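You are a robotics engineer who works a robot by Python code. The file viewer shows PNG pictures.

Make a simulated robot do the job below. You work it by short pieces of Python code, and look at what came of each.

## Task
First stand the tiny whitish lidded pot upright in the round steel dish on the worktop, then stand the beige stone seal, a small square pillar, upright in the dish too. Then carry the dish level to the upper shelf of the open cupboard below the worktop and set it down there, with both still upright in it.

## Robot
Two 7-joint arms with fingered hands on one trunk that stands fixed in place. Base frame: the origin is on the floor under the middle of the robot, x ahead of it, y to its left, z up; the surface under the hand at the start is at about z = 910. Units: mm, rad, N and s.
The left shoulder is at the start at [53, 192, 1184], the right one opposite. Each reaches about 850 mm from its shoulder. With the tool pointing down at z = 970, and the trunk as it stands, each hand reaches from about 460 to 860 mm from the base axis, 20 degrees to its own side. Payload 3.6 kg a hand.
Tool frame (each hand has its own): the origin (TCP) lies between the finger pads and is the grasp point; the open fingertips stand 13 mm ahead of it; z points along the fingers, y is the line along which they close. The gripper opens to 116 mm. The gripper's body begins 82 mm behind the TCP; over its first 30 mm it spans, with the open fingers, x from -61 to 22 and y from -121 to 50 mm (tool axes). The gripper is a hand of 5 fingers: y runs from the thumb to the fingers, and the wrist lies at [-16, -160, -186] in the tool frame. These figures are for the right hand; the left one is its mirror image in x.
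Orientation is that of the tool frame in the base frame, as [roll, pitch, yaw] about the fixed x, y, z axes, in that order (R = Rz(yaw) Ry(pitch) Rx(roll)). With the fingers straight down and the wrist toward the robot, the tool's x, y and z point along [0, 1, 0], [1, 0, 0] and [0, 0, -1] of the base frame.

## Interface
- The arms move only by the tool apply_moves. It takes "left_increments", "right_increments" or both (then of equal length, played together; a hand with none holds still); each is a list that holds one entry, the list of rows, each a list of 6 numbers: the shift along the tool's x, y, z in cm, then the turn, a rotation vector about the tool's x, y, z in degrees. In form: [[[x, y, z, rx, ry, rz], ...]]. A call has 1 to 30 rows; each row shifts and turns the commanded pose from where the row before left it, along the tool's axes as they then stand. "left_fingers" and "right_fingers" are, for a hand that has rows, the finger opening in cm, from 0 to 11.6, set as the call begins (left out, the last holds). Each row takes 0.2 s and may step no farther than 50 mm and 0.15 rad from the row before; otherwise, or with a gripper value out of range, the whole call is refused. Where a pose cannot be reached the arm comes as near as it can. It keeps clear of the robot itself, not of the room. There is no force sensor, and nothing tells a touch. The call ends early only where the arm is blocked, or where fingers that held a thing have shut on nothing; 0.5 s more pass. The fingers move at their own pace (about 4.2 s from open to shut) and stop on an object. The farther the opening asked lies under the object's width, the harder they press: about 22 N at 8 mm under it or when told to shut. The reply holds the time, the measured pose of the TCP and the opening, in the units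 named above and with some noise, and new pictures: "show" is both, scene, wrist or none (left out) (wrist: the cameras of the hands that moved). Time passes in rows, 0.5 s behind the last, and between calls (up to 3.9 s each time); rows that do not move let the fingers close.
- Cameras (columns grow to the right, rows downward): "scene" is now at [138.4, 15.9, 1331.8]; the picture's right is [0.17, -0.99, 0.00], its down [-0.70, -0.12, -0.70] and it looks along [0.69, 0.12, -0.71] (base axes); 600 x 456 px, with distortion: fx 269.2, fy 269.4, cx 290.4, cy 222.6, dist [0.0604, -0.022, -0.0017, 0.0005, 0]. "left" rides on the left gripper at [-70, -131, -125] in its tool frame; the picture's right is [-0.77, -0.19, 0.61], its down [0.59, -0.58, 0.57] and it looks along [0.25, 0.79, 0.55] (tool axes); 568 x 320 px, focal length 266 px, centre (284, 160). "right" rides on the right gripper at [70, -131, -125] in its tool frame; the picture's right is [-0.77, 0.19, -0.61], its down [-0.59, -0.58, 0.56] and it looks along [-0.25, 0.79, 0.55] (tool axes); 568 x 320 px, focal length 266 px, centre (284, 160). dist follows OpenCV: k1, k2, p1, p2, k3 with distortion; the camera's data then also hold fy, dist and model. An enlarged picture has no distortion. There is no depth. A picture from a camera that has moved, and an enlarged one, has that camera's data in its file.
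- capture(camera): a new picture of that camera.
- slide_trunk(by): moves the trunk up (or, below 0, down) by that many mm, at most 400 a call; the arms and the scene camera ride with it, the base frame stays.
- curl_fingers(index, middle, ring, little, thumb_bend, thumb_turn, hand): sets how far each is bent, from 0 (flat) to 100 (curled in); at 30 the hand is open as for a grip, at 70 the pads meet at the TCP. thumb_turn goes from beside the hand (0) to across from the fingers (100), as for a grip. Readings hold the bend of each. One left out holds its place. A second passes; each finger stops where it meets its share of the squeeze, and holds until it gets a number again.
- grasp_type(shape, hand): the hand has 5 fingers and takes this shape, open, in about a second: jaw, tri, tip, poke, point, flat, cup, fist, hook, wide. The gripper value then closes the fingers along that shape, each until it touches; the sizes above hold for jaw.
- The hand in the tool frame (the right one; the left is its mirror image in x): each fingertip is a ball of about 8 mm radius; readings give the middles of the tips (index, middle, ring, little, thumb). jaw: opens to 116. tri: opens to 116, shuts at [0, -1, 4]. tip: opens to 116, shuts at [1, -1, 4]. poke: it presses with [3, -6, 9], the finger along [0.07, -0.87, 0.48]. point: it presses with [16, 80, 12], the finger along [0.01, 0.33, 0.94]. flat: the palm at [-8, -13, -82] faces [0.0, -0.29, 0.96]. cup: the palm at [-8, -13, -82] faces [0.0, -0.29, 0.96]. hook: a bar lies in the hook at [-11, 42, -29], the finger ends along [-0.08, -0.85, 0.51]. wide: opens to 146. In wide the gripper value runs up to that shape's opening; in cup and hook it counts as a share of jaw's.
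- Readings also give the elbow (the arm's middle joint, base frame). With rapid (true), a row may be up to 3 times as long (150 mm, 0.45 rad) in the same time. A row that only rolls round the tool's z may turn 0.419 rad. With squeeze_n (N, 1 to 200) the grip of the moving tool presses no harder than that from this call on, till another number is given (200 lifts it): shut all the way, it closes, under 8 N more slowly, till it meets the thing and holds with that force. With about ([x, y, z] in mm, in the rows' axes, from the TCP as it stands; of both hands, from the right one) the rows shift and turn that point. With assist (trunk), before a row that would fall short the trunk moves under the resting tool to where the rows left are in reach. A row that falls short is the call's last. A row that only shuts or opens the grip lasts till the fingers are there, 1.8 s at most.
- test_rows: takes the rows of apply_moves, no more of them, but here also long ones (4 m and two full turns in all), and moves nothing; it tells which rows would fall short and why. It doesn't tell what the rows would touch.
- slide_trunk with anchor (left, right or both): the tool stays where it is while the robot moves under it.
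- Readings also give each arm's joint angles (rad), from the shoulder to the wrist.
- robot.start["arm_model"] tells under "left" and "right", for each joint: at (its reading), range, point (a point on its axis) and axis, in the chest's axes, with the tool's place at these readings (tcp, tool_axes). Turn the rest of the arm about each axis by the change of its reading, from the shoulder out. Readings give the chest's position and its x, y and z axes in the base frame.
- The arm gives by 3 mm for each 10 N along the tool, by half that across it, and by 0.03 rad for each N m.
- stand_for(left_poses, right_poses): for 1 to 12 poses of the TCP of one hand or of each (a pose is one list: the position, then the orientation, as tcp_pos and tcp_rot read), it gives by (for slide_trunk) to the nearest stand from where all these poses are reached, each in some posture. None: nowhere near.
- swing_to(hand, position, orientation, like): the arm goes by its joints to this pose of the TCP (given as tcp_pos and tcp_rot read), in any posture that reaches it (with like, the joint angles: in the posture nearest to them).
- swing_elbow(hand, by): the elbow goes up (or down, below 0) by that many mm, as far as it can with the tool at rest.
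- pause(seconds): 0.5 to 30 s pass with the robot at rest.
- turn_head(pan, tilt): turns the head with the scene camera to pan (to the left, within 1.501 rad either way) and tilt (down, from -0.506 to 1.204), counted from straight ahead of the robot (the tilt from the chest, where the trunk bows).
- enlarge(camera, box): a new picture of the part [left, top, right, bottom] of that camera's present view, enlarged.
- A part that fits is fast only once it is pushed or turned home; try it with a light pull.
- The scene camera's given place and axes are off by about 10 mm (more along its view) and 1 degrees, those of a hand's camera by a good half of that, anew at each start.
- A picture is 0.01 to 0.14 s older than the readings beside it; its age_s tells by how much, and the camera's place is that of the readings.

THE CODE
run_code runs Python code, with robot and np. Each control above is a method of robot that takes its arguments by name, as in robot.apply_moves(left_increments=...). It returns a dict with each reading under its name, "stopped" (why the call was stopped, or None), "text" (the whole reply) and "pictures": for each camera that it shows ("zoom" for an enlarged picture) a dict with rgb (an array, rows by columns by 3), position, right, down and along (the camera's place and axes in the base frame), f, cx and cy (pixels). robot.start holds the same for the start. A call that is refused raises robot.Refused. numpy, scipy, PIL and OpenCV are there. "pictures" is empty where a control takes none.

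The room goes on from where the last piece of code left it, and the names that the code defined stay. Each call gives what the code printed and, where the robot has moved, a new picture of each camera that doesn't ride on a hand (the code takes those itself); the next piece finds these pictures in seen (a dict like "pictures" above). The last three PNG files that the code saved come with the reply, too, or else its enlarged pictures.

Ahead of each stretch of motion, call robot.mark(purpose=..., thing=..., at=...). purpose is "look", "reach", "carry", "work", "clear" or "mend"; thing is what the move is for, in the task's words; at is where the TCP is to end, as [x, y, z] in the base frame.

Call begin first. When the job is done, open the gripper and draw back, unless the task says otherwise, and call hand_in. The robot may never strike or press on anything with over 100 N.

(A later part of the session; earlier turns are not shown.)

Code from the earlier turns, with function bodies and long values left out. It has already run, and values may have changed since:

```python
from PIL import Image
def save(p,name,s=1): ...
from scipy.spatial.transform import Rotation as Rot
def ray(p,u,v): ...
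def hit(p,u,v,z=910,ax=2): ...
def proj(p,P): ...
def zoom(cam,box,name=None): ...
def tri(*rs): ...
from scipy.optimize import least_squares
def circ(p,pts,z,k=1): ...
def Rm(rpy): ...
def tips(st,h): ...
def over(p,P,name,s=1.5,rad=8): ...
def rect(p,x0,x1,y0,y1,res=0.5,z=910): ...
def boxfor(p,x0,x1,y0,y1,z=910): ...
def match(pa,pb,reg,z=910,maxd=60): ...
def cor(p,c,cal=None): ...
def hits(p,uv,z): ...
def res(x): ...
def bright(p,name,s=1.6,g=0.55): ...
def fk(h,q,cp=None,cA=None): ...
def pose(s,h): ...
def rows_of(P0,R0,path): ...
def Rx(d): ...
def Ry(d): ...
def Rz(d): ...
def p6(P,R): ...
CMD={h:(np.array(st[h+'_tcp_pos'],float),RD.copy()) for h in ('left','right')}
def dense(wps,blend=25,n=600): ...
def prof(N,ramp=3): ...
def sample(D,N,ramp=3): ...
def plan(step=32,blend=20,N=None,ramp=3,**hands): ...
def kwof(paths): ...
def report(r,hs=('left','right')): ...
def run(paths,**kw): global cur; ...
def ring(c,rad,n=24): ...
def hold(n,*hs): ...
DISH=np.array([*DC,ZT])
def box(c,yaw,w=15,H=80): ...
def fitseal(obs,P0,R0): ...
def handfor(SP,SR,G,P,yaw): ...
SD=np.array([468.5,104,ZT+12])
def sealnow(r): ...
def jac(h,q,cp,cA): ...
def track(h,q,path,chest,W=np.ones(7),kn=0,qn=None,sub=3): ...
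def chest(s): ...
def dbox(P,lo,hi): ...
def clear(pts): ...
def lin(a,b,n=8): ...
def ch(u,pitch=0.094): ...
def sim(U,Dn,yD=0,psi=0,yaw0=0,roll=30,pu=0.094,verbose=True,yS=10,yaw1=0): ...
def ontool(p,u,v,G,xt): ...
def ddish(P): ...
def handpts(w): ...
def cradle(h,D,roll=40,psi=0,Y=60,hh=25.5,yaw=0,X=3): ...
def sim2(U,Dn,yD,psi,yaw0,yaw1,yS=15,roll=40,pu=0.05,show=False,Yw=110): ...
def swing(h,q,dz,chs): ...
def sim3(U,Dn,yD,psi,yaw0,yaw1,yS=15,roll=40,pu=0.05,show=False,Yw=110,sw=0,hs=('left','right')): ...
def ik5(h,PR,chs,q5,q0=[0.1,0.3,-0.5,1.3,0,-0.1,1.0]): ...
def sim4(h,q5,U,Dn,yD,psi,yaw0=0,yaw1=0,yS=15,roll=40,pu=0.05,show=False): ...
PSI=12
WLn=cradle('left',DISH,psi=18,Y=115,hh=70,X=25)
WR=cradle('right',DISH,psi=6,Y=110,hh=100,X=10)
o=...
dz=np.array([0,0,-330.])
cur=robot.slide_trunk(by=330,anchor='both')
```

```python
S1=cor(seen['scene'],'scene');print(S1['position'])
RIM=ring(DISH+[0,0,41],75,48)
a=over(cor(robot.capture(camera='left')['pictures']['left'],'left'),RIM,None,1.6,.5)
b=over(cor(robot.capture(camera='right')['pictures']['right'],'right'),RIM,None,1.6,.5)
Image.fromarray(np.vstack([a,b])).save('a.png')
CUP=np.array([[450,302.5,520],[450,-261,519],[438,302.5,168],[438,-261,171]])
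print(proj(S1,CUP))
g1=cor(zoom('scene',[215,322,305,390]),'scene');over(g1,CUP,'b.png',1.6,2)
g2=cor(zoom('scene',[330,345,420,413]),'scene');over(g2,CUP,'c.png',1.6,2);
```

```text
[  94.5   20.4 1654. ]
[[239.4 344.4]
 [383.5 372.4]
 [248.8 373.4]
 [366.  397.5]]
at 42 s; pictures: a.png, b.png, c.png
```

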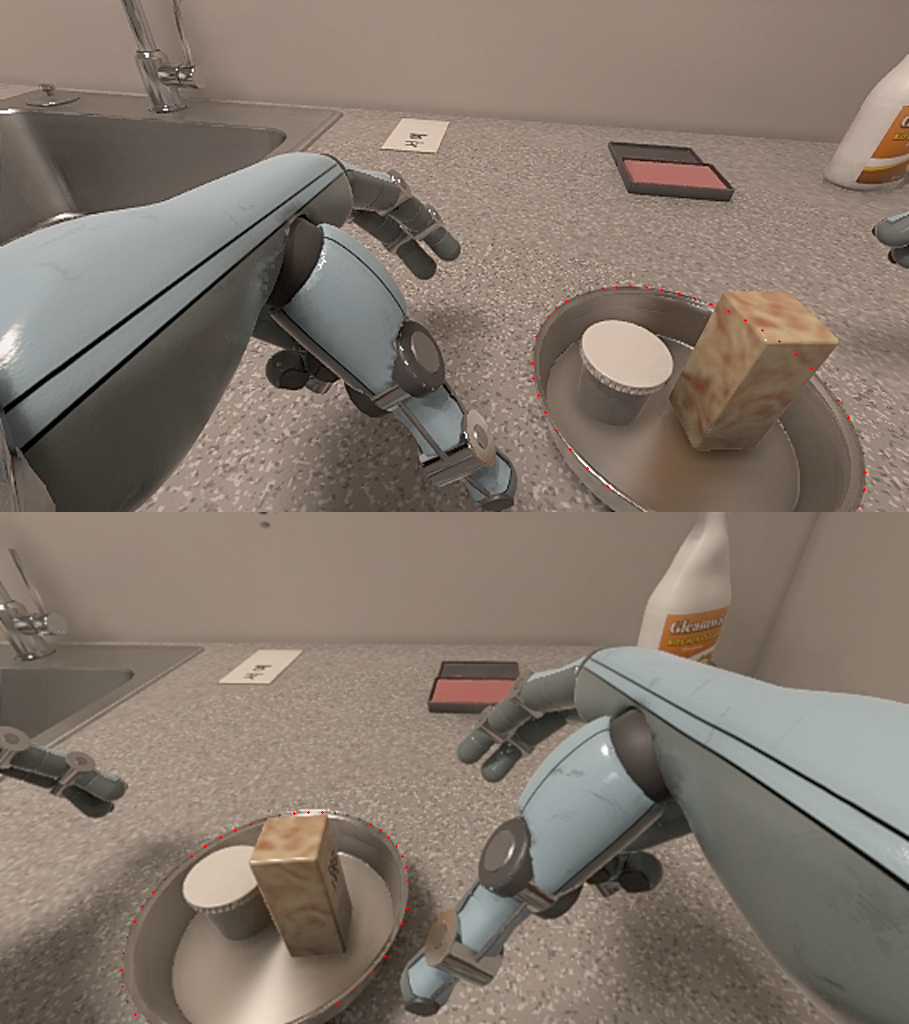

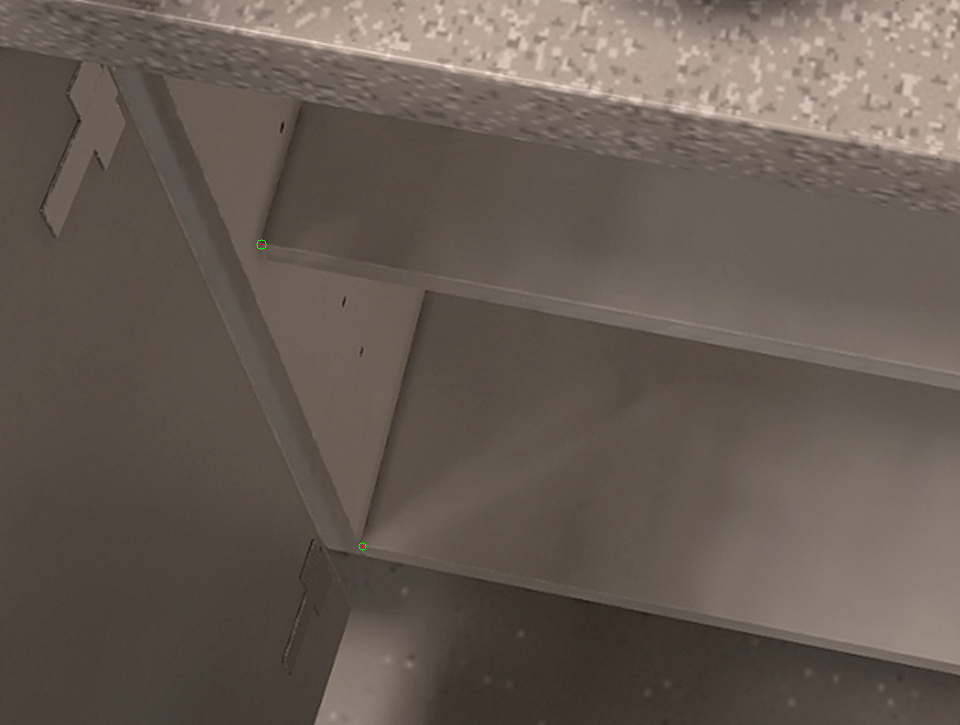

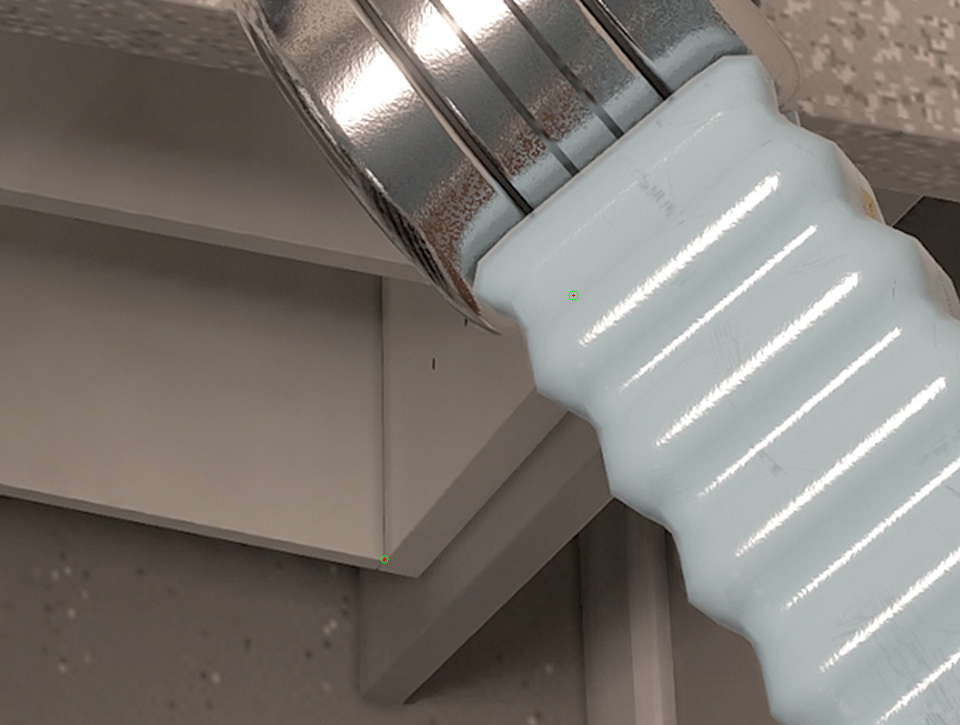

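```python
GR={h:cradle(h,DISH,psi=PSI,hh=26) for h in ('left','right')}
pp=plan(blend=8,step=22,**{h:[cradle(h,DISH,psi=PSI,Y=82,hh=34),GR[h]] for h in GR})
for h in pp:
    s=np.array([1 if h=='right' else -1,1,1]);cl=[]
    for P,R in pp[h]:
        H={k:P+R@(v*s)-DISH for k,v in handpts(116).items()}
        cl.append(round(float(min(ddish(H[k])[0]-(12 if k in('ip','mc') else 8) for k in H)),1))
    print(h,cl)
robot.mark(purpose='reach',thing='round steel dish',at=list(GR['right'][0]))
r=run(pp,show='wrist')
def both(name,P=None,s=1.6):
    ims=[]
    for h in ('left','right'):
        p=cor(robot.capture(camera=h)['pictures'][h],h);globals()['p_'+h]=p
        ims.append(over(p,P,None,s,.4) if P is not None else bright(p,None,s,.7))
    Image.fromarray(np.vstack(ims)).save(name)
both('a.png',RIM,2)
zs=cor(zoom('scene',[235,255,325,335]),'scene');bright(zs,'b.png',1.6,.7);
```

```text
left [42.1, 37.1, 29.8, 23.2, 16.4, 10.5, 7.9, 6.8]
right [61.7, 53.2, 39.9, 26.7, 18.2, 11.4, 8.2, 6.8]
t 45.3 stopped None chest [0.8, 0.8, 1517.2] [1.0, 0.0, -0.0011]
left [461.5 185.3 936.7] err [ 1.5 -0.8 -0.1] [-0.1 -0.1  0.2] w 115.3 elbow [48.7, 337.9, 1238.4] 
  q [0.016, 0.532, -0.55, 1.234, 0.539, 0.016, 0.85] bend [30.0, 30.0, 95.0, 96.0, 30.0, 98.0] 
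  tips [[-10.3, 65.7, 3.5], [9.1, 65.5, 3.5], [25.3, -25.3, -51.4], [35.7, -28.9, -59.8], [-0.1, -66.7, 4.6]]
right [457.6  68.8 936.8] err [-2.4  1.3  0. ] [ 0.2 -0.2  0.1] w 107.1 elbow [130.5, -223.9, 1223.3] 
  q [0.298, 0.202, -1.098, 1.127, -0.902, -0.583, 2.473] bend [30.0, 30.0, 95.0, 96.0, 36.0, 98.0] 
  tips [[9.1, 65.1, 5.1], [-7.8, 65.9, 4.4], [-25.0, -26.1, -51.1], [-36.9, -28.7, -59.8], [0.8, -67.6, 3.9]]
at 48 s; pictures: scene, a.png, b.png
```

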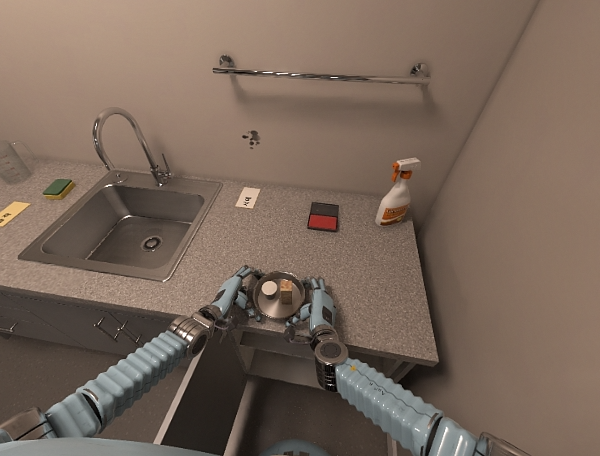

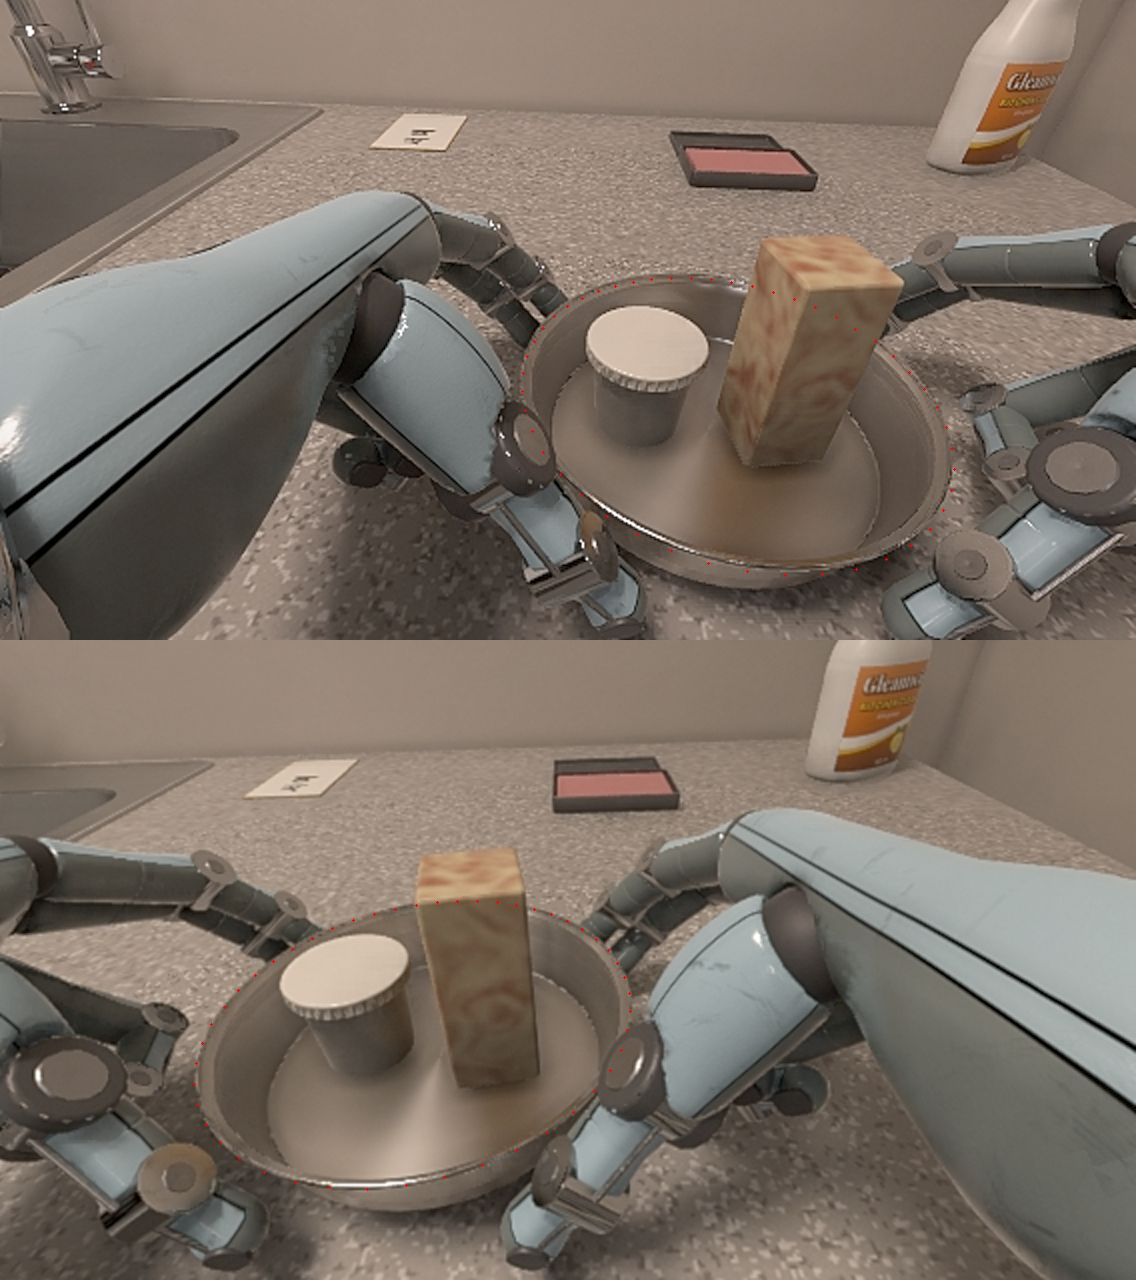

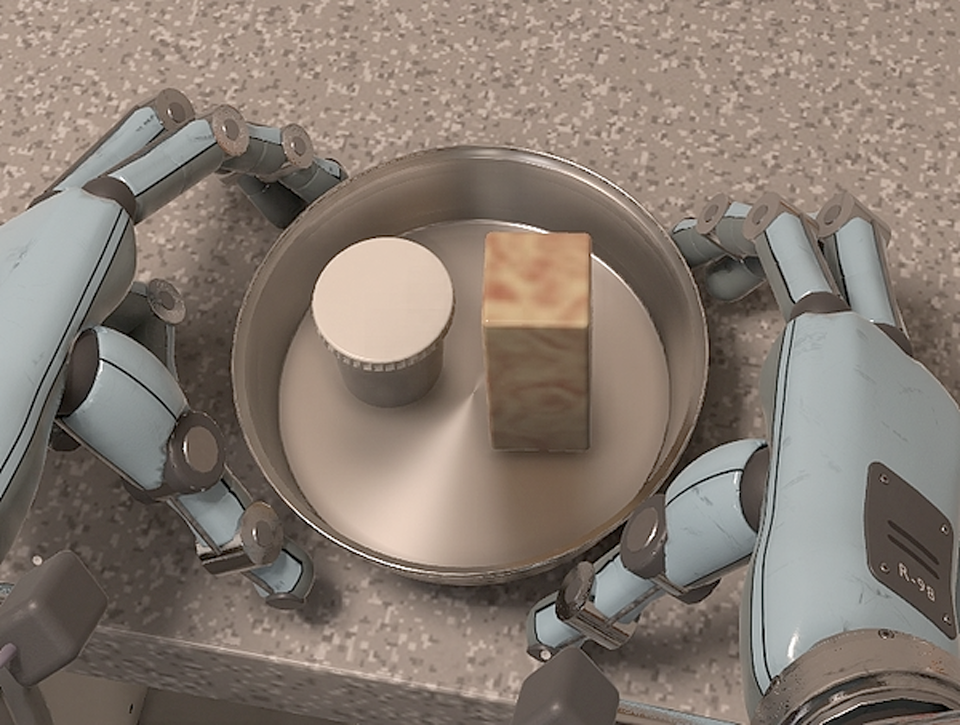

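```python
def C_(u): return ch(u,max(0,0.094*(1-u/100)))
def sim5(h,q,seq,show=True):
    out={}
    for a,b in zip(seq[:-1],seq[1:]):
        o=track(h,q,lin(a[1],b[1],8),[C_(u) for u in np.linspace(a[2],b[2],9)[1:]]);q=o[-1][0]
        cl=[clear(x[1]) for x in o];m={k:int(min(c_[k] for c_ in cl)) for k in cl[0]}
        sv=min(np.linalg.svd(jac(h,x[0],*C_(0))[2])[1][-1] for x in o)
        print(h,b[0],'elb',o[-1][1][3].round(),'q',[round(float(v),2) for v in q],{k:v for k,v in m.items() if v<120},'sv',round(sv,3),'minq2',round(min(x[0][1] for x in o),2))
    return q
def seqof(h,yD,yS,Dn=-30,yaw1=0):
    c=lambda D,**k:cradle(h,D,psi=PSI,**k)
    return [('grasp',c(DISH),330),('back',c([280,yD,935],yaw=yaw1),330),('down',c([280,yD,935-330+Dn],yaw=yaw1),Dn),('low',c([360,yD,548],yaw=yaw1),Dn),('in',c([555,yS,545],yaw=yaw1),Dn),('set',c([555,yS,520],yaw=yaw1),Dn)]
for yD,yS,yw in ((5,-10,0),(20,0,0)):
    for h in ('left','right'): sim5(h,cur[h+'_joint angles'],seqof(h,yD,yS,yaw1=yw))
    print()
for h in ('left','right'):
    P,R=pose(cur,h);s=np.array([1 if h=='right' else -1,1,1])
    for w in (104,98,92,86):
        H={k:P+R@(v*s)-DISH for k,v in handpts(w).items()};print(h,w,{k:round(float(ddish(H[k])[0]-8),1) for k in H})
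```

```text
left back elb [-146.  232. 1250.] q [-0.61, 0.2, -0.42, 1.72, 0.22, -0.07, 0.6] {'top': 99} sv 0.11 minq2 0.2
left down elb [-134.  234.  905.] q [-0.58, 0.21, -0.41, 1.76, 0.21, -0.0, 0.59] {'door': 58} sv 0.164 minq2 0.2
left low elb [-64. 232. 866.] q [-0.34, 0.17, -0.37, 1.57, 0.23, -0.05, 0.62] {'door': 49} sv 0.151 minq2 0.17
left in elb [120. 214. 847.] q [0.23, 0.11, -0.29, 1.08, 0.31, -0.12, 0.67] {'door': 50, 'top': 104} sv 0.1 minq2 0.11
left set elb [139. 212. 851.] q [0.29, 0.11, -0.35, 0.91, 0.34, 0.0, 0.69] {'door': 53, 'top': 106} sv 0.081 minq2 0.11
right back elb [ -19. -364. 1257.] q [-0.16, 0.67, -1.15, 1.74, -1.18, -0.7, 2.58] {'wall': -21, 'top': 99} sv 0.094 minq2 0.27
right down elb [  -8. -366.  901.] q [-0.14, 0.67, -1.12, 1.77, -1.28, -0.73, 2.62] {'wall': -23} sv 0.118 minq2 0.67
right low elb [  47. -347.  881.] q [0.03, 0.6, -1.08, 1.58, -1.18, -0.63, 2.64] {'wall': -21} sv 0.104 minq2 0.6
right in elb [ 180. -300.  884.] q [0.44, 0.47, -0.98, 1.11, -1.0, -0.34, 2.69] {'wall': -1, 'top': 81, 'side': 56} sv 0.057 minq2 0.47
right set elb [ 179. -274.  875.] q [0.44, 0.38, -0.92, 0.93, -1.35, -0.28, 2.98] {'wall': 46, 'top': 83, 'side': 56} sv 0.035 minq2 0.38

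left back elb [-145.  246. 1252.] q [-0.6, 0.25, -0.41, 1.73, 0.24, -0.06, 0.62] {'top': 99} sv 0.109 minq2 0.25
left down elb [-133.  248.  907.] q [-0.58, 0.25, -0.41, 1.76, 0.23, 0.01, 0.6] {'door': 45} sv 0.162 minq2 0.25
left low elb [-63. 246. 868.] q [-0.34, 0.21, -0.37, 1.57, 0.26, -0.04, 0.63] {'door': 35} sv 0.15 minq2 0.21
left in elb [120. 223. 848.] q [0.23, 0.14, -0.31, 1.09, 0.33, -0.11, 0.68] {'door': 37, 'top': 104} sv 0.099 minq2 0.14
left set elb [139. 221. 852.] q [0.29, 0.14, -0.37, 0.92, 0.36, 0.01, 0.71] {'door': 44, 'top': 106} sv 0.08 minq2 0.14
right back elb [ -17. -355. 1251.] q [-0.15, 0.63, -1.16, 1.73, -1.16, -0.72, 2.55] {'wall': -11, 'top': 99} sv 0.094 minq2 0.27
right down elb [  -6. -357.  894.] q [-0.13, 0.64, -1.14, 1.76, -1.26, -0.75, 2.58] {'wall': -14} sv 0.121 minq2 0.63
right low elb [  49. -338.  876.] q [0.04, 0.57, -1.09, 1.58, -1.16, -0.65, 2.61] {'wall': -12} sv 0.107 minq2 0.57
right in elb [ 181. -294.  882.] q [0.44, 0.45, -0.99, 1.1, -0.98, -0.35, 2.67] {'wall': 7, 'top': 81, 'side': 63} sv 0.059 minq2 0.45
right set elb [ 181. -268.  874.] q [0.44, 0.36, -0.93, 0.93, -1.32, -0.29, 2.94] {'wall': 52, 'top': 84, 'side': 64} sv 0.036 minq2 0.36

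left 104 {'th': 3.1, 'ip': 5.1, 'mc': 24.3, 'ix': 2.6, 'dip': 10.7, 'md': 15.5}
left 98 {'th': 1.1, 'ip': 2.7, 'mc': 23.3, 'ix': 0.3, 'dip': 9.2, 'md': 13.5}
left 92 {'th': -0.9, 'ip': 0.6, 'mc': 22.4, 'ix': -1.9, 'dip': 7.8, 'md': 11.5}
left 86 {'th': -2.8, 'ip': -1.4, 'mc': 21.5, 'ix': -4.1, 'dip': 6.3, 'md': 9.5}
right 104 {'th': 6.2, 'ip': 7.9, 'mc': 26.1, 'ix': -0.4, 'dip': 8.0, 'md': 12.9}
right 98 {'th': 4.1, 'ip': 5.5, 'mc': 25.0, 'ix': -2.6, 'dip': 6.5, 'md': 10.9}
right 92 {'th': 2.0, 'ip': 3.1, 'mc': 24.0, 'ix': -4.8, 'dip': 5.1, 'md': 9.0}
right 86 {'th': 0.0, 'ip': 1.0, 'mc': 23.0, 'ix': -6.9, 'dip': 3.7, 'md': 7.2}
at 48 s; pictures: none, as the robot has not moved
```

```python
for sw in (-8,-14):
    q=swing('right',cur['right_joint angles'],sw,C_(330));print(sw,q.round(2).tolist(),fk('right',q,*C_(330))[2][3],fk('right',cur['right_joint angles'],*C_(330))[2][3])
    sim5('right',q,seqof('right',5,-10))
print()
c=lambda D,**k:cradle('right',D,psi=PSI,**k)
mid=[('grasp',c(DISH),330),('mid',c([445,10,930]),330)]
q1=sim5('right',cur['right_joint angles'],mid)
for sw in (-15,-25,-32):
    q=swing('right',q1,sw,C_(330));print(sw,q.round(2).tolist(),fk('right',q,*C_(330))[2][3])
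    sim5('right',q,mid[1:]+seqof('right',5,-10)[1:])
```

```text
-8 [0.21, 0.15, -0.93, 1.12, -0.96, -0.49, 2.34] [ 105.1 -211.1 1214.6] [ 128.7 -224.1 1223. ]
right back elb [ -63. -341. 1252.] q [-0.31, 0.58, -0.94, 1.74, -1.22, -0.53, 2.46] {'wall': 2, 'top': 99} sv 0.084 minq2 0.21
right down elb [ -53. -341.  900.] q [-0.29, 0.58, -0.91, 1.77, -1.35, -0.54, 2.54] {'wall': 2} sv 0.093 minq2 0.58
right low elb [   7. -324.  874.] q [-0.1, 0.51, -0.87, 1.58, -1.23, -0.46, 2.52] {'wall': 3} sv 0.081 minq2 0.51
right in elb [ 161. -287.  872.] q [0.37, 0.41, -0.81, 1.1, -0.97, -0.25, 2.5] {'wall': 19, 'top': 91, 'side': 57} sv 0.052 minq2 0.41
right set elb [ 152. -250.  859.] q [0.33, 0.26, -0.59, 0.93, -1.58, -0.11, 2.89] {'wall': 59, 'top': 93, 'side': 57} sv 0.013 minq2 0.26
-14 [0.13, 0.07, -0.76, 1.12, -0.99, -0.39, 2.18] [  82.6 -192.7 1208.9] [ 128.7 -224.1 1223. ]
right back elb [-106. -300. 1249.] q [-0.46, 0.44, -0.71, 1.73, -1.22, -0.32, 2.28] {'wall': 42, 'top': 99} sv 0.065 minq2 0.14
right down elb [-104. -290.  901.] q [-0.46, 0.4, -0.65, 1.76, -1.45, -0.27, 2.42] {'wall': 42} sv 0.049 minq2 0.4
right low elb [ -32. -286.  868.] q [-0.23, 0.36, -0.64, 1.57, -1.23, -0.26, 2.32] {'wall': 53} sv 0.049 minq2 0.36
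right in elb [ 148. -275.  864.] q [0.32, 0.35, -0.68, 1.1, -0.87, -0.19, 2.27] {'wall': 46, 'top': 96, 'side': 57} sv 0.056 minq2 0.35
right set elb [ 137. -223.  851.] q [0.28, 0.15, -0.33, 0.92, -1.16, 0.03, 2.21] {'wall': 72, 'top': 98, 'side': 57} sv 0.03 minq2 0.15

right mid elb [  94. -331. 1244.] q [0.18, 0.55, -1.06, 1.45, -0.84, -0.53, 2.47] {'wall': 12, 'top': 89} sv 0.088 minq2 0.25
-15 [0.06, 0.46, -0.85, 1.45, -0.79, -0.41, 2.22] [  60.1 -310.6 1228.8]
right back elb [ -89. -319. 1250.] q [-0.39, 0.5, -0.81, 1.73, -1.23, -0.41, 2.37] {'wall': 20} sv 0.076 minq2 0.47
right down elb [ -81. -317.  900.] q [-0.39, 0.49, -0.77, 1.76, -1.4, -0.4, 2.48] {'wall': 23} sv 0.071 minq2 0.49
right low elb [ -15. -304.  870.] q [-0.17, 0.43, -0.74, 1.58, -1.24, -0.35, 2.42] {'wall': 27} sv 0.065 minq2 0.43
right in elb [ 152. -280.  867.] q [0.34, 0.37, -0.73, 1.1, -0.92, -0.21, 2.37] {'wall': 36, 'top': 94, 'side': 57} sv 0.054 minq2 0.37
right set elb [ 136. -220.  851.] q [0.28, 0.14, -0.3, 0.92, -1.3, 0.04, 2.33] {'wall': 67, 'top': 97, 'side': 57} sv 0.021 minq2 0.14
-25 [-0.01, 0.38, -0.71, 1.44, -0.68, -0.33, 1.97] [  38.1 -290.4 1219.2]
right back elb [-130. -264. 1248.] q [-0.54, 0.32, -0.56, 1.72, -1.07, -0.17, 2.0] {'wall': 49} sv 0.07 minq2 0.32
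right down elb [-134. -228.  904.] q [-0.58, 0.19, -0.43, 1.75, -1.2, -0.01, 1.98] {'wall': 79} sv 0.055 minq2 0.19
right low elb [ -51. -254.  866.] q [-0.29, 0.25, -0.5, 1.57, -1.07, -0.13, 2.02] {'wall': 88} sv 0.056 minq2 0.21
right in elb [ 140. -267.  860.] q [0.29, 0.31, -0.6, 1.1, -0.75, -0.15, 2.08] {'wall': 61, 'top': 98, 'side': 57} sv 0.066 minq2 0.29
right set elb [ 138. -225.  852.] q [0.28, 0.16, -0.35, 0.92, -0.93, 0.02, 2.0] {'wall': 80, 'top': 101, 'side': 57} sv 0.044 minq2 0.16
-32 [-0.07, 0.3, -0.58, 1.44, -0.49, -0.26, 1.64] [  20.6 -268.1 1212.3]
right back elb [-140. -243. 1248.] q [-0.58, 0.25, -0.49, 1.72, -0.72, -0.1, 1.58] {'wall': 74} sv 0.116 minq2 0.25
right down elb [-134. -226.  904.] q [-0.58, 0.18, -0.42, 1.75, -0.77, -0.01, 1.54] {'wall': 99} sv 0.115 minq2 0.18
right low elb [ -59. -238.  865.] q [-0.32, 0.19, -0.43, 1.57, -0.71, -0.07, 1.59] {'wall': 105} sv 0.109 minq2 0.19
right in elb [ 132. -256.  855.] q [0.27, 0.27, -0.5, 1.1, -0.48, -0.12, 1.71] {'wall': 80, 'top': 101, 'side': 57} sv 0.087 minq2 0.22
right set elb [ 139. -227.  852.] q [0.29, 0.17, -0.37, 0.92, -0.57, 0.02, 1.65] {'wall': 90, 'top': 103, 'side': 57} sv 0.066 minq2 0.17
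at 48 s; pictures: none, as the robot has not moved
```

```python
for h in ('left','right'): CMD[h]=(pose(cur,h)[0],CMD[h][1])
r=run(plan(N=6,ramp=1,**{h:[GR[h]] for h in GR}),left_fingers=8.4,right_fingers=8.4,squeeze_n=14,show='wrist')
both('a.png',RIM,2)
zs=cor(zoom('scene',[235,255,325,335]),'scene');bright(zs,'b.png',1.6,.7)
for h in GR: print(h,tips(r,h)[[0,1,4]]-DISH,ddish(tips(r,h)[[0,1,4]]-DISH)-8)
```

```text
t 52.7 stopped None chest [1.0, 0.9, 1517.2] [1.0, 0.0001, -0.0013]
left [460.3 188.5 934.7] err [ 0.3  2.4 -2.1] [ 0.1 -0.1  0.3] w 80.6 elbow [48.5, 341.3, 1240.6] 
  q [0.016, 0.539, -0.552, 1.232, 0.543, 0.017, 0.853] bend [42.0, 45.0, 97.0, 98.0, 41.0, 99.0] 
  tips [[-8.7, 47.8, 3.5], [9.5, 44.1, 4.3], [26.5, -26.1, -55.0], [36.9, -29.1, -62.1], [0.2, -50.4, 4.9]]
right [460.9  63.9 935.4] err [ 0.9 -3.6 -1.4] [-0.2 -0.1  0. ] w 80.0 elbow [130.6, -228.5, 1226.0] 
  q [0.298, 0.209, -1.094, 1.126, -0.904, -0.574, 2.475] bend [39.0, 46.0, 97.0, 98.0, 43.0, 100.0] 
  tips [[9.3, 53.8, 3.9], [-8.0, 42.9, 5.2], [-25.2, -25.9, -55.1], [-36.8, -28.6, -62.8], [-1.7, -47.8, 3.7]]
left [[ 39.4  63.2  26.9]
 [ 32.9  75.5  14.6]
 [-57.8  48.   20. ]] [-3.   8.2 -0.3]
right [[ 46.  -64.6  27.8]
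 [ 32.8 -74.6  15.6]
 [-55.1 -51.9  20.6]] [1.4 7.  0.1]
at 53 s; pictures: scene, a.png, b.png
```

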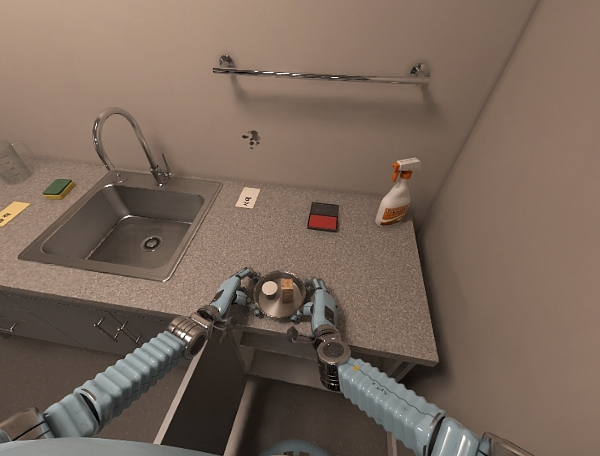

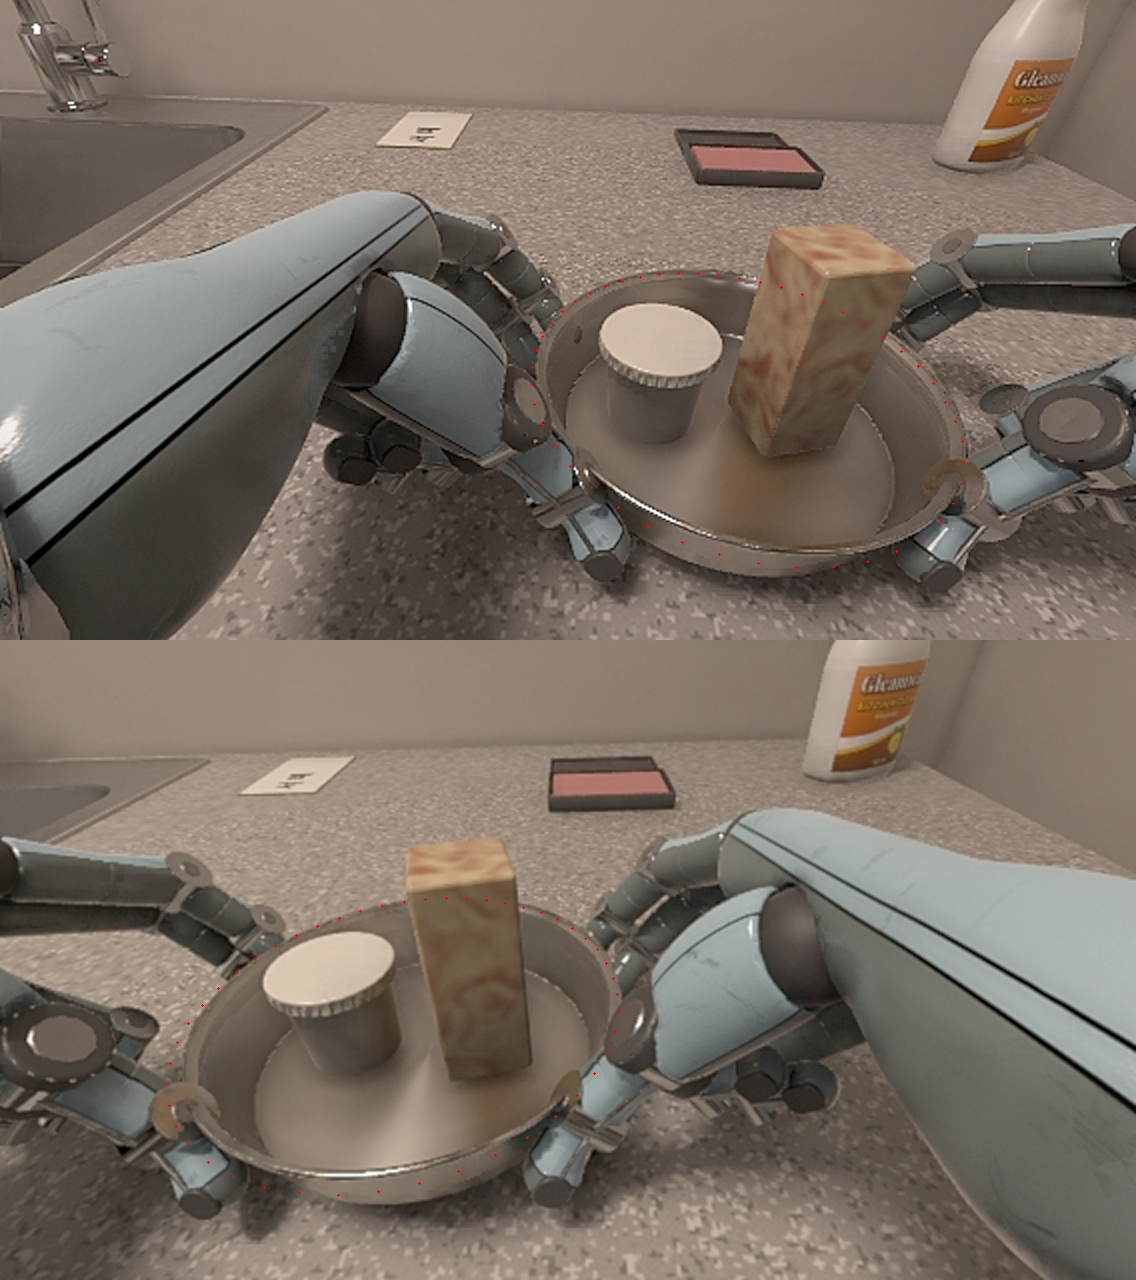

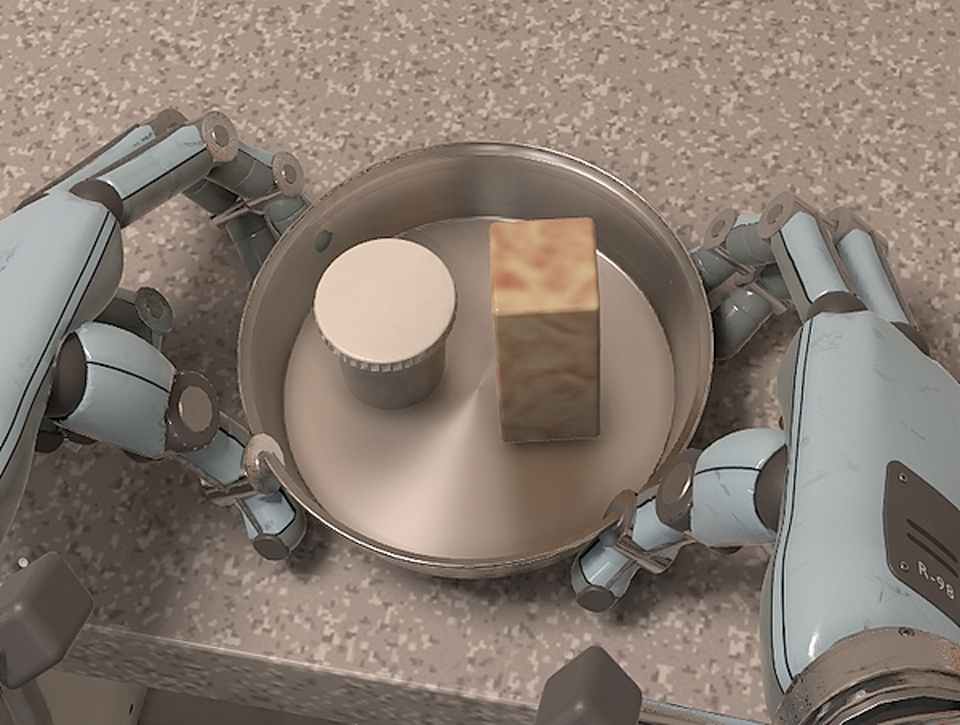

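```python
def at(D,yaw=0,Q=np.eye(3)): return {h:(np.array(D,float)+Q@Rz(yaw)@(GR[h][0]-DISH),Q@Rz(yaw)@GR[h][1]) for h in GR}
DCMD=(DISH.copy(),np.eye(3))
def dplan(wps,step=20,blend=15,ramp=3,N=None):
    D=dense([DCMD]+[(np.array(w[0],float),w[1]) if isinstance(w,tuple) else (np.array(w,float),DCMD[1]) for w in wps],blend)
    N=N or min(30,int(np.ceil(D[2]/step))+ramp);S=sample(D,N,ramp)
    return {h:[at(P,Q=Q)[h] for P,Q in S] for h in GR},S[-1]
def dmove(wps,kw={},**k):
    global DCMD
    pp,e=dplan(wps,**k);r=run(pp,**kw);DCMD=e;return r
robot.mark(purpose='carry',thing='round steel dish',at=list(at([555,-10,520])['right'][0]))
r=dmove([DISH+[0,0,25]],N=5,ramp=2)
both('a.png',ring(DCMD[0]+[0,0,41],75,48),2)
```

```text
t 54.2 stopped None chest [1.6, 0.3, 1514.9] [1.0, 0.0, -0.0016]
left [459.  190.  960.9] err [-1.   3.9 -0.9] [0.1 0.2 0.3] w 86.1 elbow [35.5, 342.5, 1242.9] 
  q [-0.037, 0.555, -0.483, 1.37, 0.529, -0.086, 0.843] bend [40.0, 41.0, 95.0, 96.0, 40.0, 99.0] 
  tips [[-8.8, 52.1, 4.4], [10.4, 48.9, 5.0], [25.0, -25.7, -51.4], [36.9, -28.7, -60.1], [1.1, -50.5, 5.4]]
right [462.4  63.8 958.9] err [ 2.4 -3.7 -2.9] [-0.1  0.  -0.1] w 80.3 elbow [131.5, -244.5, 1224.8] 
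  q [0.295, 0.26, -1.094, 1.265, -0.775, -0.635, 2.342] bend [38.0, 45.0, 96.0, 97.0, 43.0, 100.0] 
  tips [[8.6, 54.0, 4.4], [-8.3, 44.1, 3.7], [-24.7, -27.1, -52.5], [-37.0, -29.4, -61.0], [-0.7, -48.6, 4.8]]
at 54 s; pictures: scene, a.png
```

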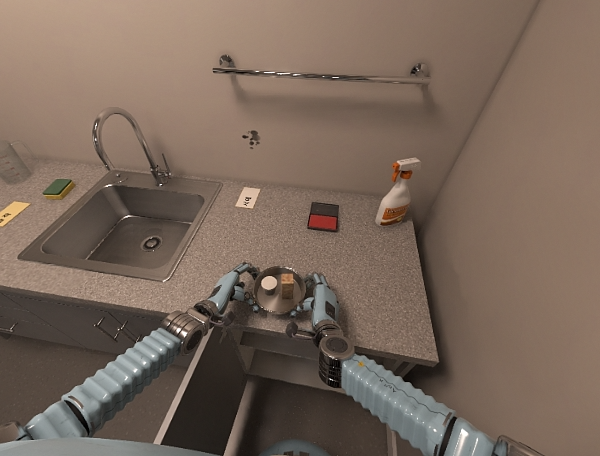

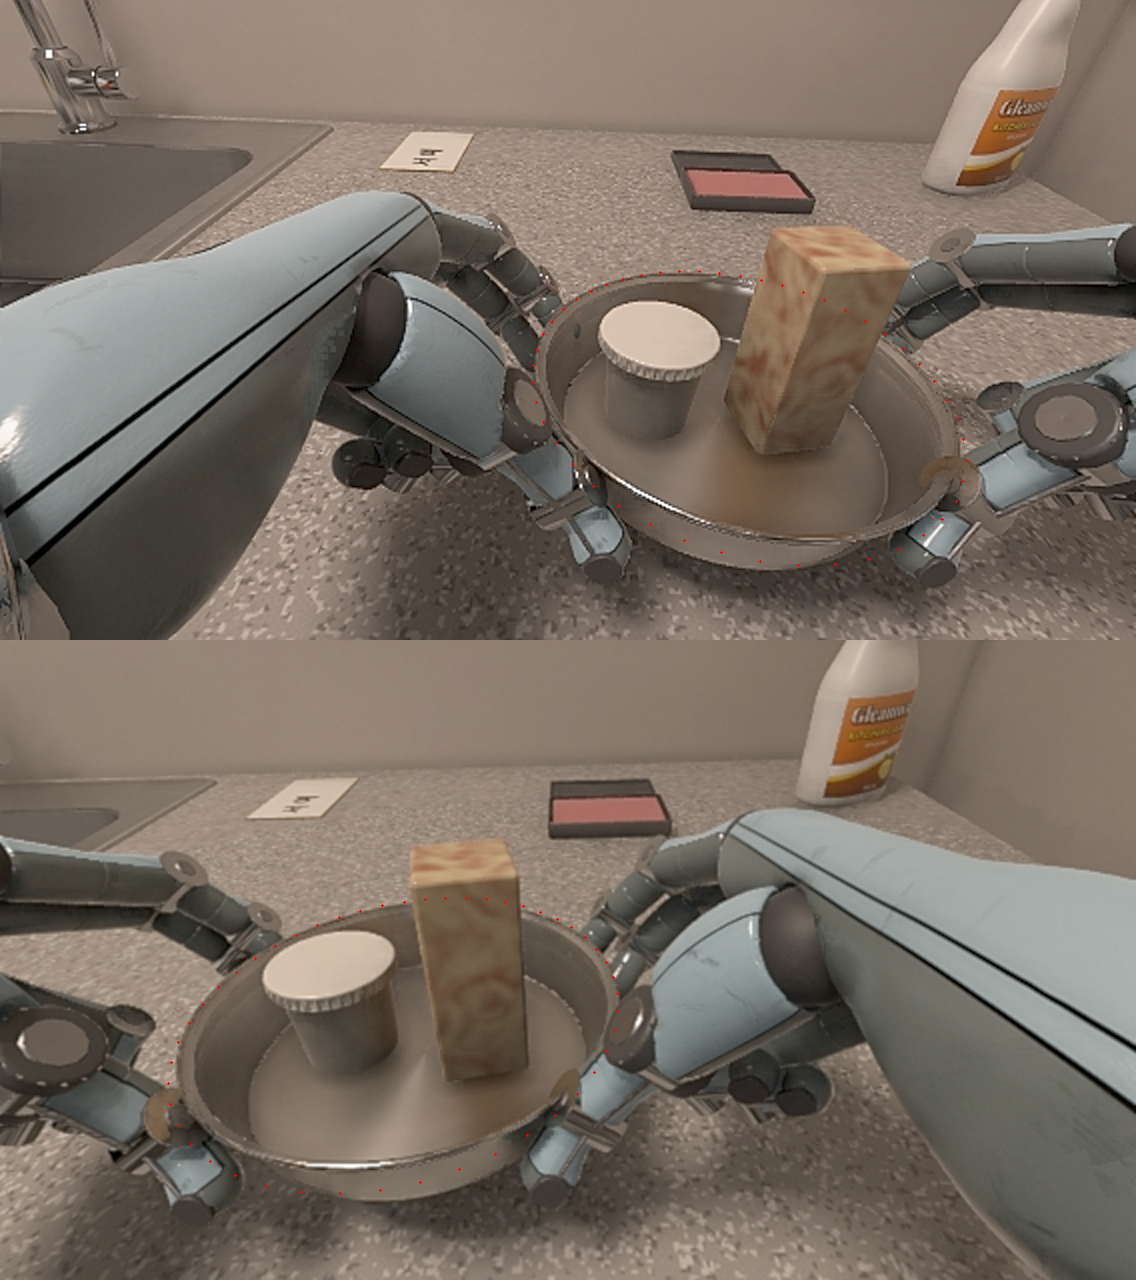

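```python
def fitdish(obs,D0):
    def f(x):
        Q=Rot.from_rotvec([x[3],x[4],0]).as_matrix();c=D0+x[:3]+Q@[0,0,41];n=Q[:,2];r=[]
        for p,s,pts in obs:
            for u,v in pts:
                o,d=ray(p,u/s-.25,v/s-.25);X=o+d*((c-o)@n)/(d@n);r.append(np.linalg.norm(X-c)-75)
        return r
    s=least_squares(f,np.zeros(5));print('dish base',D0+s.x[:3],'tilt about x,y',np.degrees(s.x[3:]),'rms',round(np.std(s.fun),2));return s.x
x=fitdish([(p_left,2,[(535,375),(548,320),(590,288),(660,273),(720,275),(920,375),(950,420),(960,455),(880,537),(820,543),(750,536),(680,518),(620,488),(555,425)]),(p_right,2,[(178,430),(195,380),(240,327),(300,292),(380,268),(560,285),(600,322),(480,505),(420,524),(340,531),(270,522),(215,495)])],DCMD[0])
fitseal([(p_left,2,{7:(771,227),4:(822,270),5:(908,267),6:(850,226),0:(760,454),1:(829,445),3:(725,397)}),(p_right,2,{7:(411,205),6:(503,200),4:(417,246),5:(520,238),0:(445,441),1:(527,431)})],SD+[0,0,25],Rz(9))
a=cor(zoom('left',[410,190,520,310]),'left');b=cor(zoom('right',[50,200,160,320]),'right')
Image.fromarray(np.vstack([bright(a,None,1.8,.7),bright(b,None,1.8,.7)])).save('a.png')
zs=cor(zoom('scene',[235,250,325,330]),'scene');bright(zs,'b.png',1.6,.7);print(cur['text'])
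```

```text
dish base [473.2 127.7 934.3] tilt about x,y [1.7 2. ] rms 0.68
base [474.2 103.3 946.8] rpy [ 1.9  1.9 12.4] rms 0.65 [ 0.4 -0.4 -0.4  0.4]
t: 54.2
left_tcp_pos: [459.0, 190.0, 960.9]
left_tcp_rot: [-3.137, 0.696, 1.789]
left_grip_width: 86.1
left_shape: tri
left_bend: [40.0, 41.0, 95.0, 96.0, 40.0, 99.0]
left_fingertips: [[-8.8, 52.1, 4.4], [10.4, 48.9, 5.0], [25.0, -25.7, -51.4], [36.9, -28.7, -60.1], [1.1, -50.5, 5.4]]
left_joint angles: [-0.037, 0.555, -0.483, 1.37, 0.529, -0.086, 0.843]
left_elbow: [35.5, 342.5, 1242.9]
right_tcp_pos: [462.4, 63.8, 958.9]
right_tcp_rot: [3.142, -0.696, 1.36]
right_grip_width: 80.3
right_shape: tri
right_bend: [38.0, 45.0, 96.0, 97.0, 43.0, 100.0]
right_fingertips: [[8.6, 54.0, 4.4], [-8.3, 44.1, 3.7], [-24.7, -27.1, -52.5], [-37.0, -29.4, -61.0], [-0.7, -48.6, 4.8]]
right_joint angles: [0.295, 0.26, -1.094, 1.265, -0.775, -0.635, 2.342]
right_elbow: [131.5, -244.5, 1224.8]
left joints allow a turn about the tool's z of: [0.698, -0.873]
right joints allow a turn about the tool's z of: [1.745, -0.175]
trunk travel left (down, up): [-708.0, 54.0]
chest position: [1.6, 0.3, 1514.9]
chest axes: [[1.0, 0.0, -0.0016], [0.0, 1.0, -0.0003], [0.0016, 0.0003, 1.0]]
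head pan, tilt: [0.171, 0.796]
at 54 s; pictures: a.png, b.png
```

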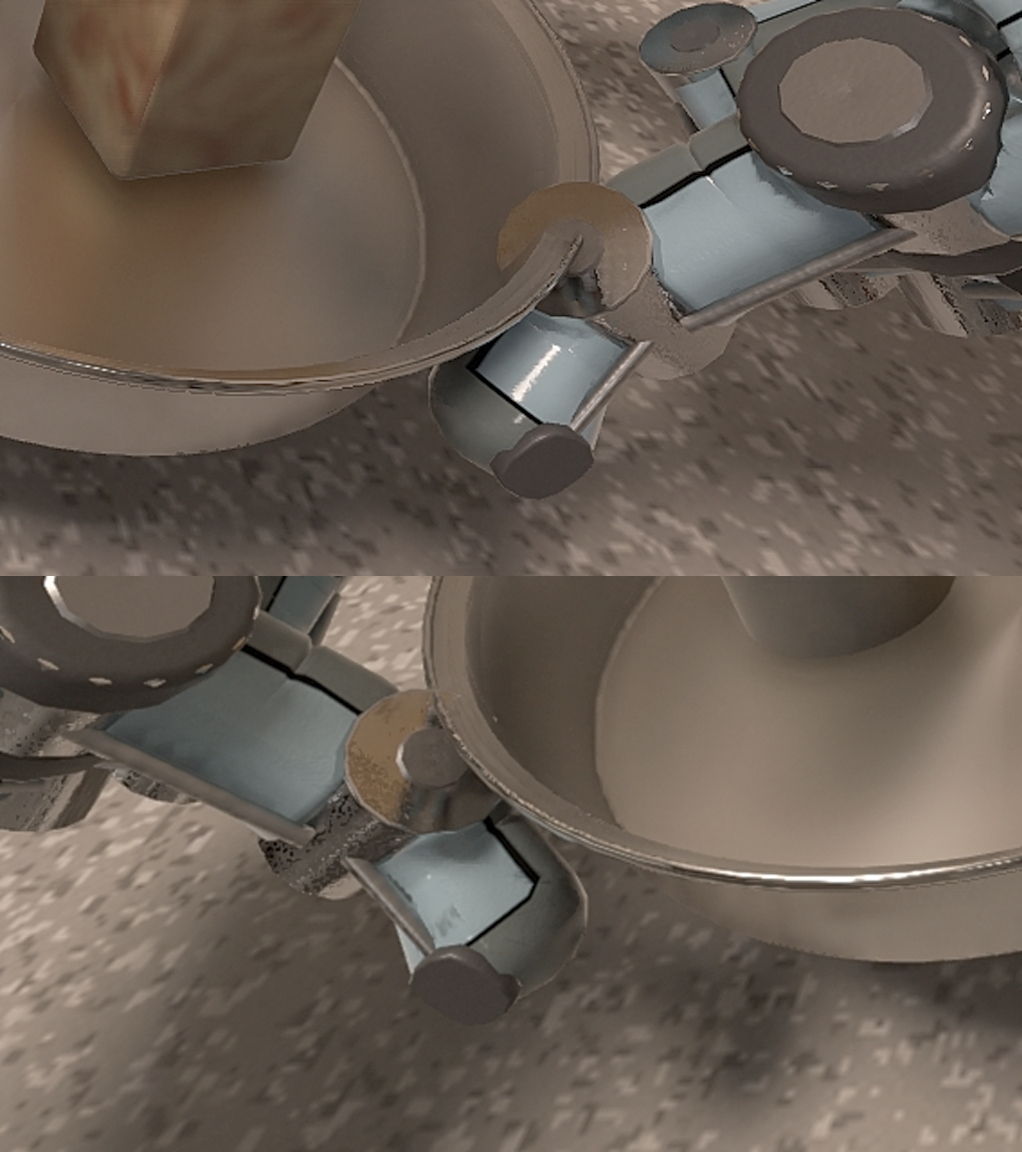

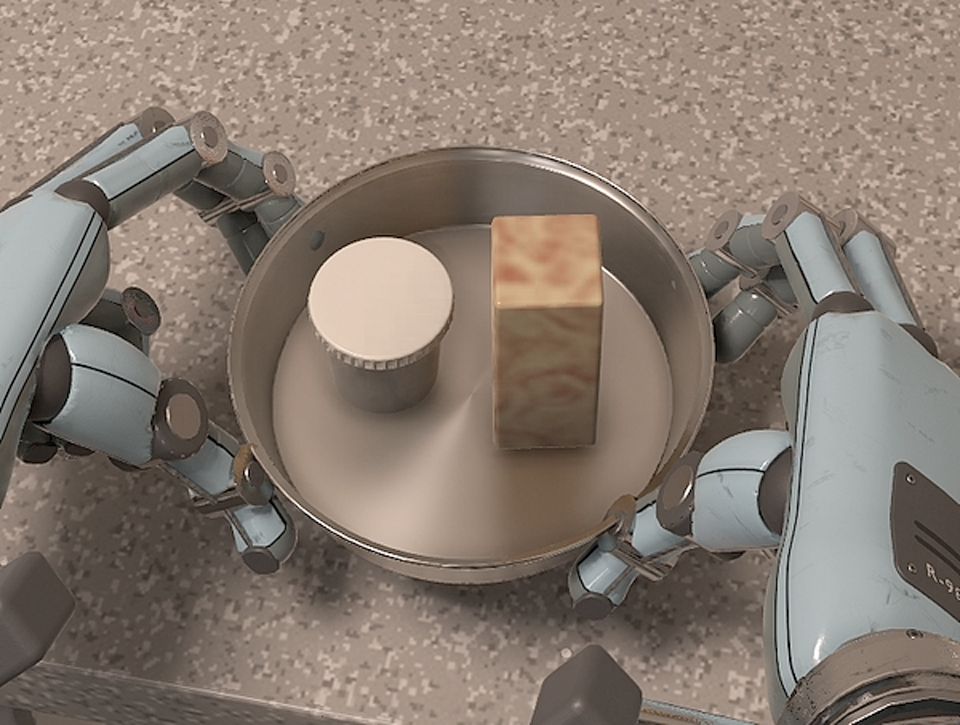

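```python
QL=Rx(-1.6)@Ry(-2.0)
pp,e=dplan([([455,45,940],QL)],step=18)
for h in pp:
    o=track(h,cur[h+'_joint angles'],pp[h],chest(cur));print(h,o[-1][0].round(2).tolist(),o[-1][1][3])
q1=o[-1][0]
def seq2(h,yD=5,yS=-10,Dn=-30):
    c=lambda D:at(D,Q=QL)[h]
    return [('mid',c([455,45,940]),330),('back',c([275,yD,940]),330),('down',c([275,yD,940-330+Dn]),Dn),('low',c([360,yD,550]),Dn),('in',c([550,yS,545]),Dn),('set',c([550,yS,520]),Dn)]
for sw in (-22,-26,-30):
    q=swing('right',q1,sw,C_(330));print(sw,q.round(2).tolist(),fk('right',q,*C_(330))[2][3]);sim5('right',q,seq2('right'))
```

```text
left [-0.13, 0.3, -0.39, 1.44, 0.36, -0.14, 0.75] [   5.5  276.  1213.3]
right [0.2, 0.47, -1.07, 1.46, -0.82, -0.61, 2.36] [ 102.  -308.1 1234.5]
-22 [0.02, 0.31, -0.75, 1.45, -0.75, -0.42, 1.97] [  46.9 -269.9 1213.9]
right back elb [-138. -262. 1252.] q [-0.57, 0.31, -0.57, 1.74, -1.3, -0.18, 2.17] {'wall': 58} sv 0.044 minq2 0.31
right down elb [-130. -256.  907.] q [-0.56, 0.29, -0.54, 1.77, -1.71, -0.16, 2.54] {'wall': 80} sv 0.022 minq2 0.22
right low elb [ -76. -180.  869.] q [-0.4, -0.01, -0.23, 1.57, -1.8, 0.14, 2.44] {'wall': 94} sv 0.013 minq2 -0.01
right in elb [  99. -165.  844.] q [0.17, -0.09, 0.09, 1.12, -2.09, 0.28, 2.66] {'top': 112, 'side': 62} sv 0.05 minq2 -0.13
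right set elb [ 117. -178.  846.] q [0.22, -0.03, 0.02, 0.95, -1.6, 0.2, 2.24] {'top': 114, 'side': 62} sv 0.025 minq2 -0.08
-26 [-0.03, 0.26, -0.66, 1.45, -0.69, -0.36, 1.83] [  34.3 -255.6 1209.7]
right back elb [-150. -236. 1253.] q [-0.62, 0.23, -0.48, 1.74, -1.07, -0.08, 1.86] {'wall': 78} sv 0.071 minq2 0.23
right down elb [-148. -199.  912.] q [-0.64, 0.1, -0.36, 1.76, -1.14, 0.08, 1.8] {'wall': 107} sv 0.068 minq2 0.1
right low elb [ -65. -228.  866.] q [-0.34, 0.16, -0.41, 1.57, -1.07, -0.05, 1.88] {'wall': 114} sv 0.066 minq2 0.11
right in elb [ 123. -255.  853.] q [0.24, 0.26, -0.51, 1.12, -0.8, -0.13, 1.98] {'wall': 78, 'top': 108, 'side': 62} sv 0.064 minq2 0.21
right set elb [ 124. -213.  848.] q [0.24, 0.11, -0.26, 0.95, -0.95, 0.05, 1.88] {'wall': 92, 'top': 110, 'side': 62} sv 0.046 minq2 0.11
-30 [-0.08, 0.18, -0.56, 1.44, -0.57, -0.3, 1.58] [  19.6 -234.6 1205.8]
right back elb [-153. -227. 1253.] q [-0.63, 0.2, -0.45, 1.74, -0.78, -0.05, 1.54] {'wall': 100} sv 0.112 minq2 0.2
right down elb [-146. -208.  911.] q [-0.63, 0.13, -0.39, 1.76, -0.82, 0.05, 1.5] {'wall': 116} sv 0.111 minq2 0.13
right low elb [ -67. -222.  867.] q [-0.35, 0.14, -0.39, 1.57, -0.76, -0.03, 1.55] {} sv 0.104 minq2 0.13
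right in elb [ 118. -246.  850.] q [0.22, 0.23, -0.44, 1.12, -0.57, -0.1, 1.68] {'wall': 92, 'top': 109, 'side': 62} sv 0.084 minq2 0.17
right set elb [ 125. -217.  848.] q [0.24, 0.12, -0.29, 0.95, -0.65, 0.04, 1.61] {'wall': 100, 'top': 111, 'side': 62} sv 0.065 minq2 0.12
at 54 s; pictures: none, as the robot has not moved
```

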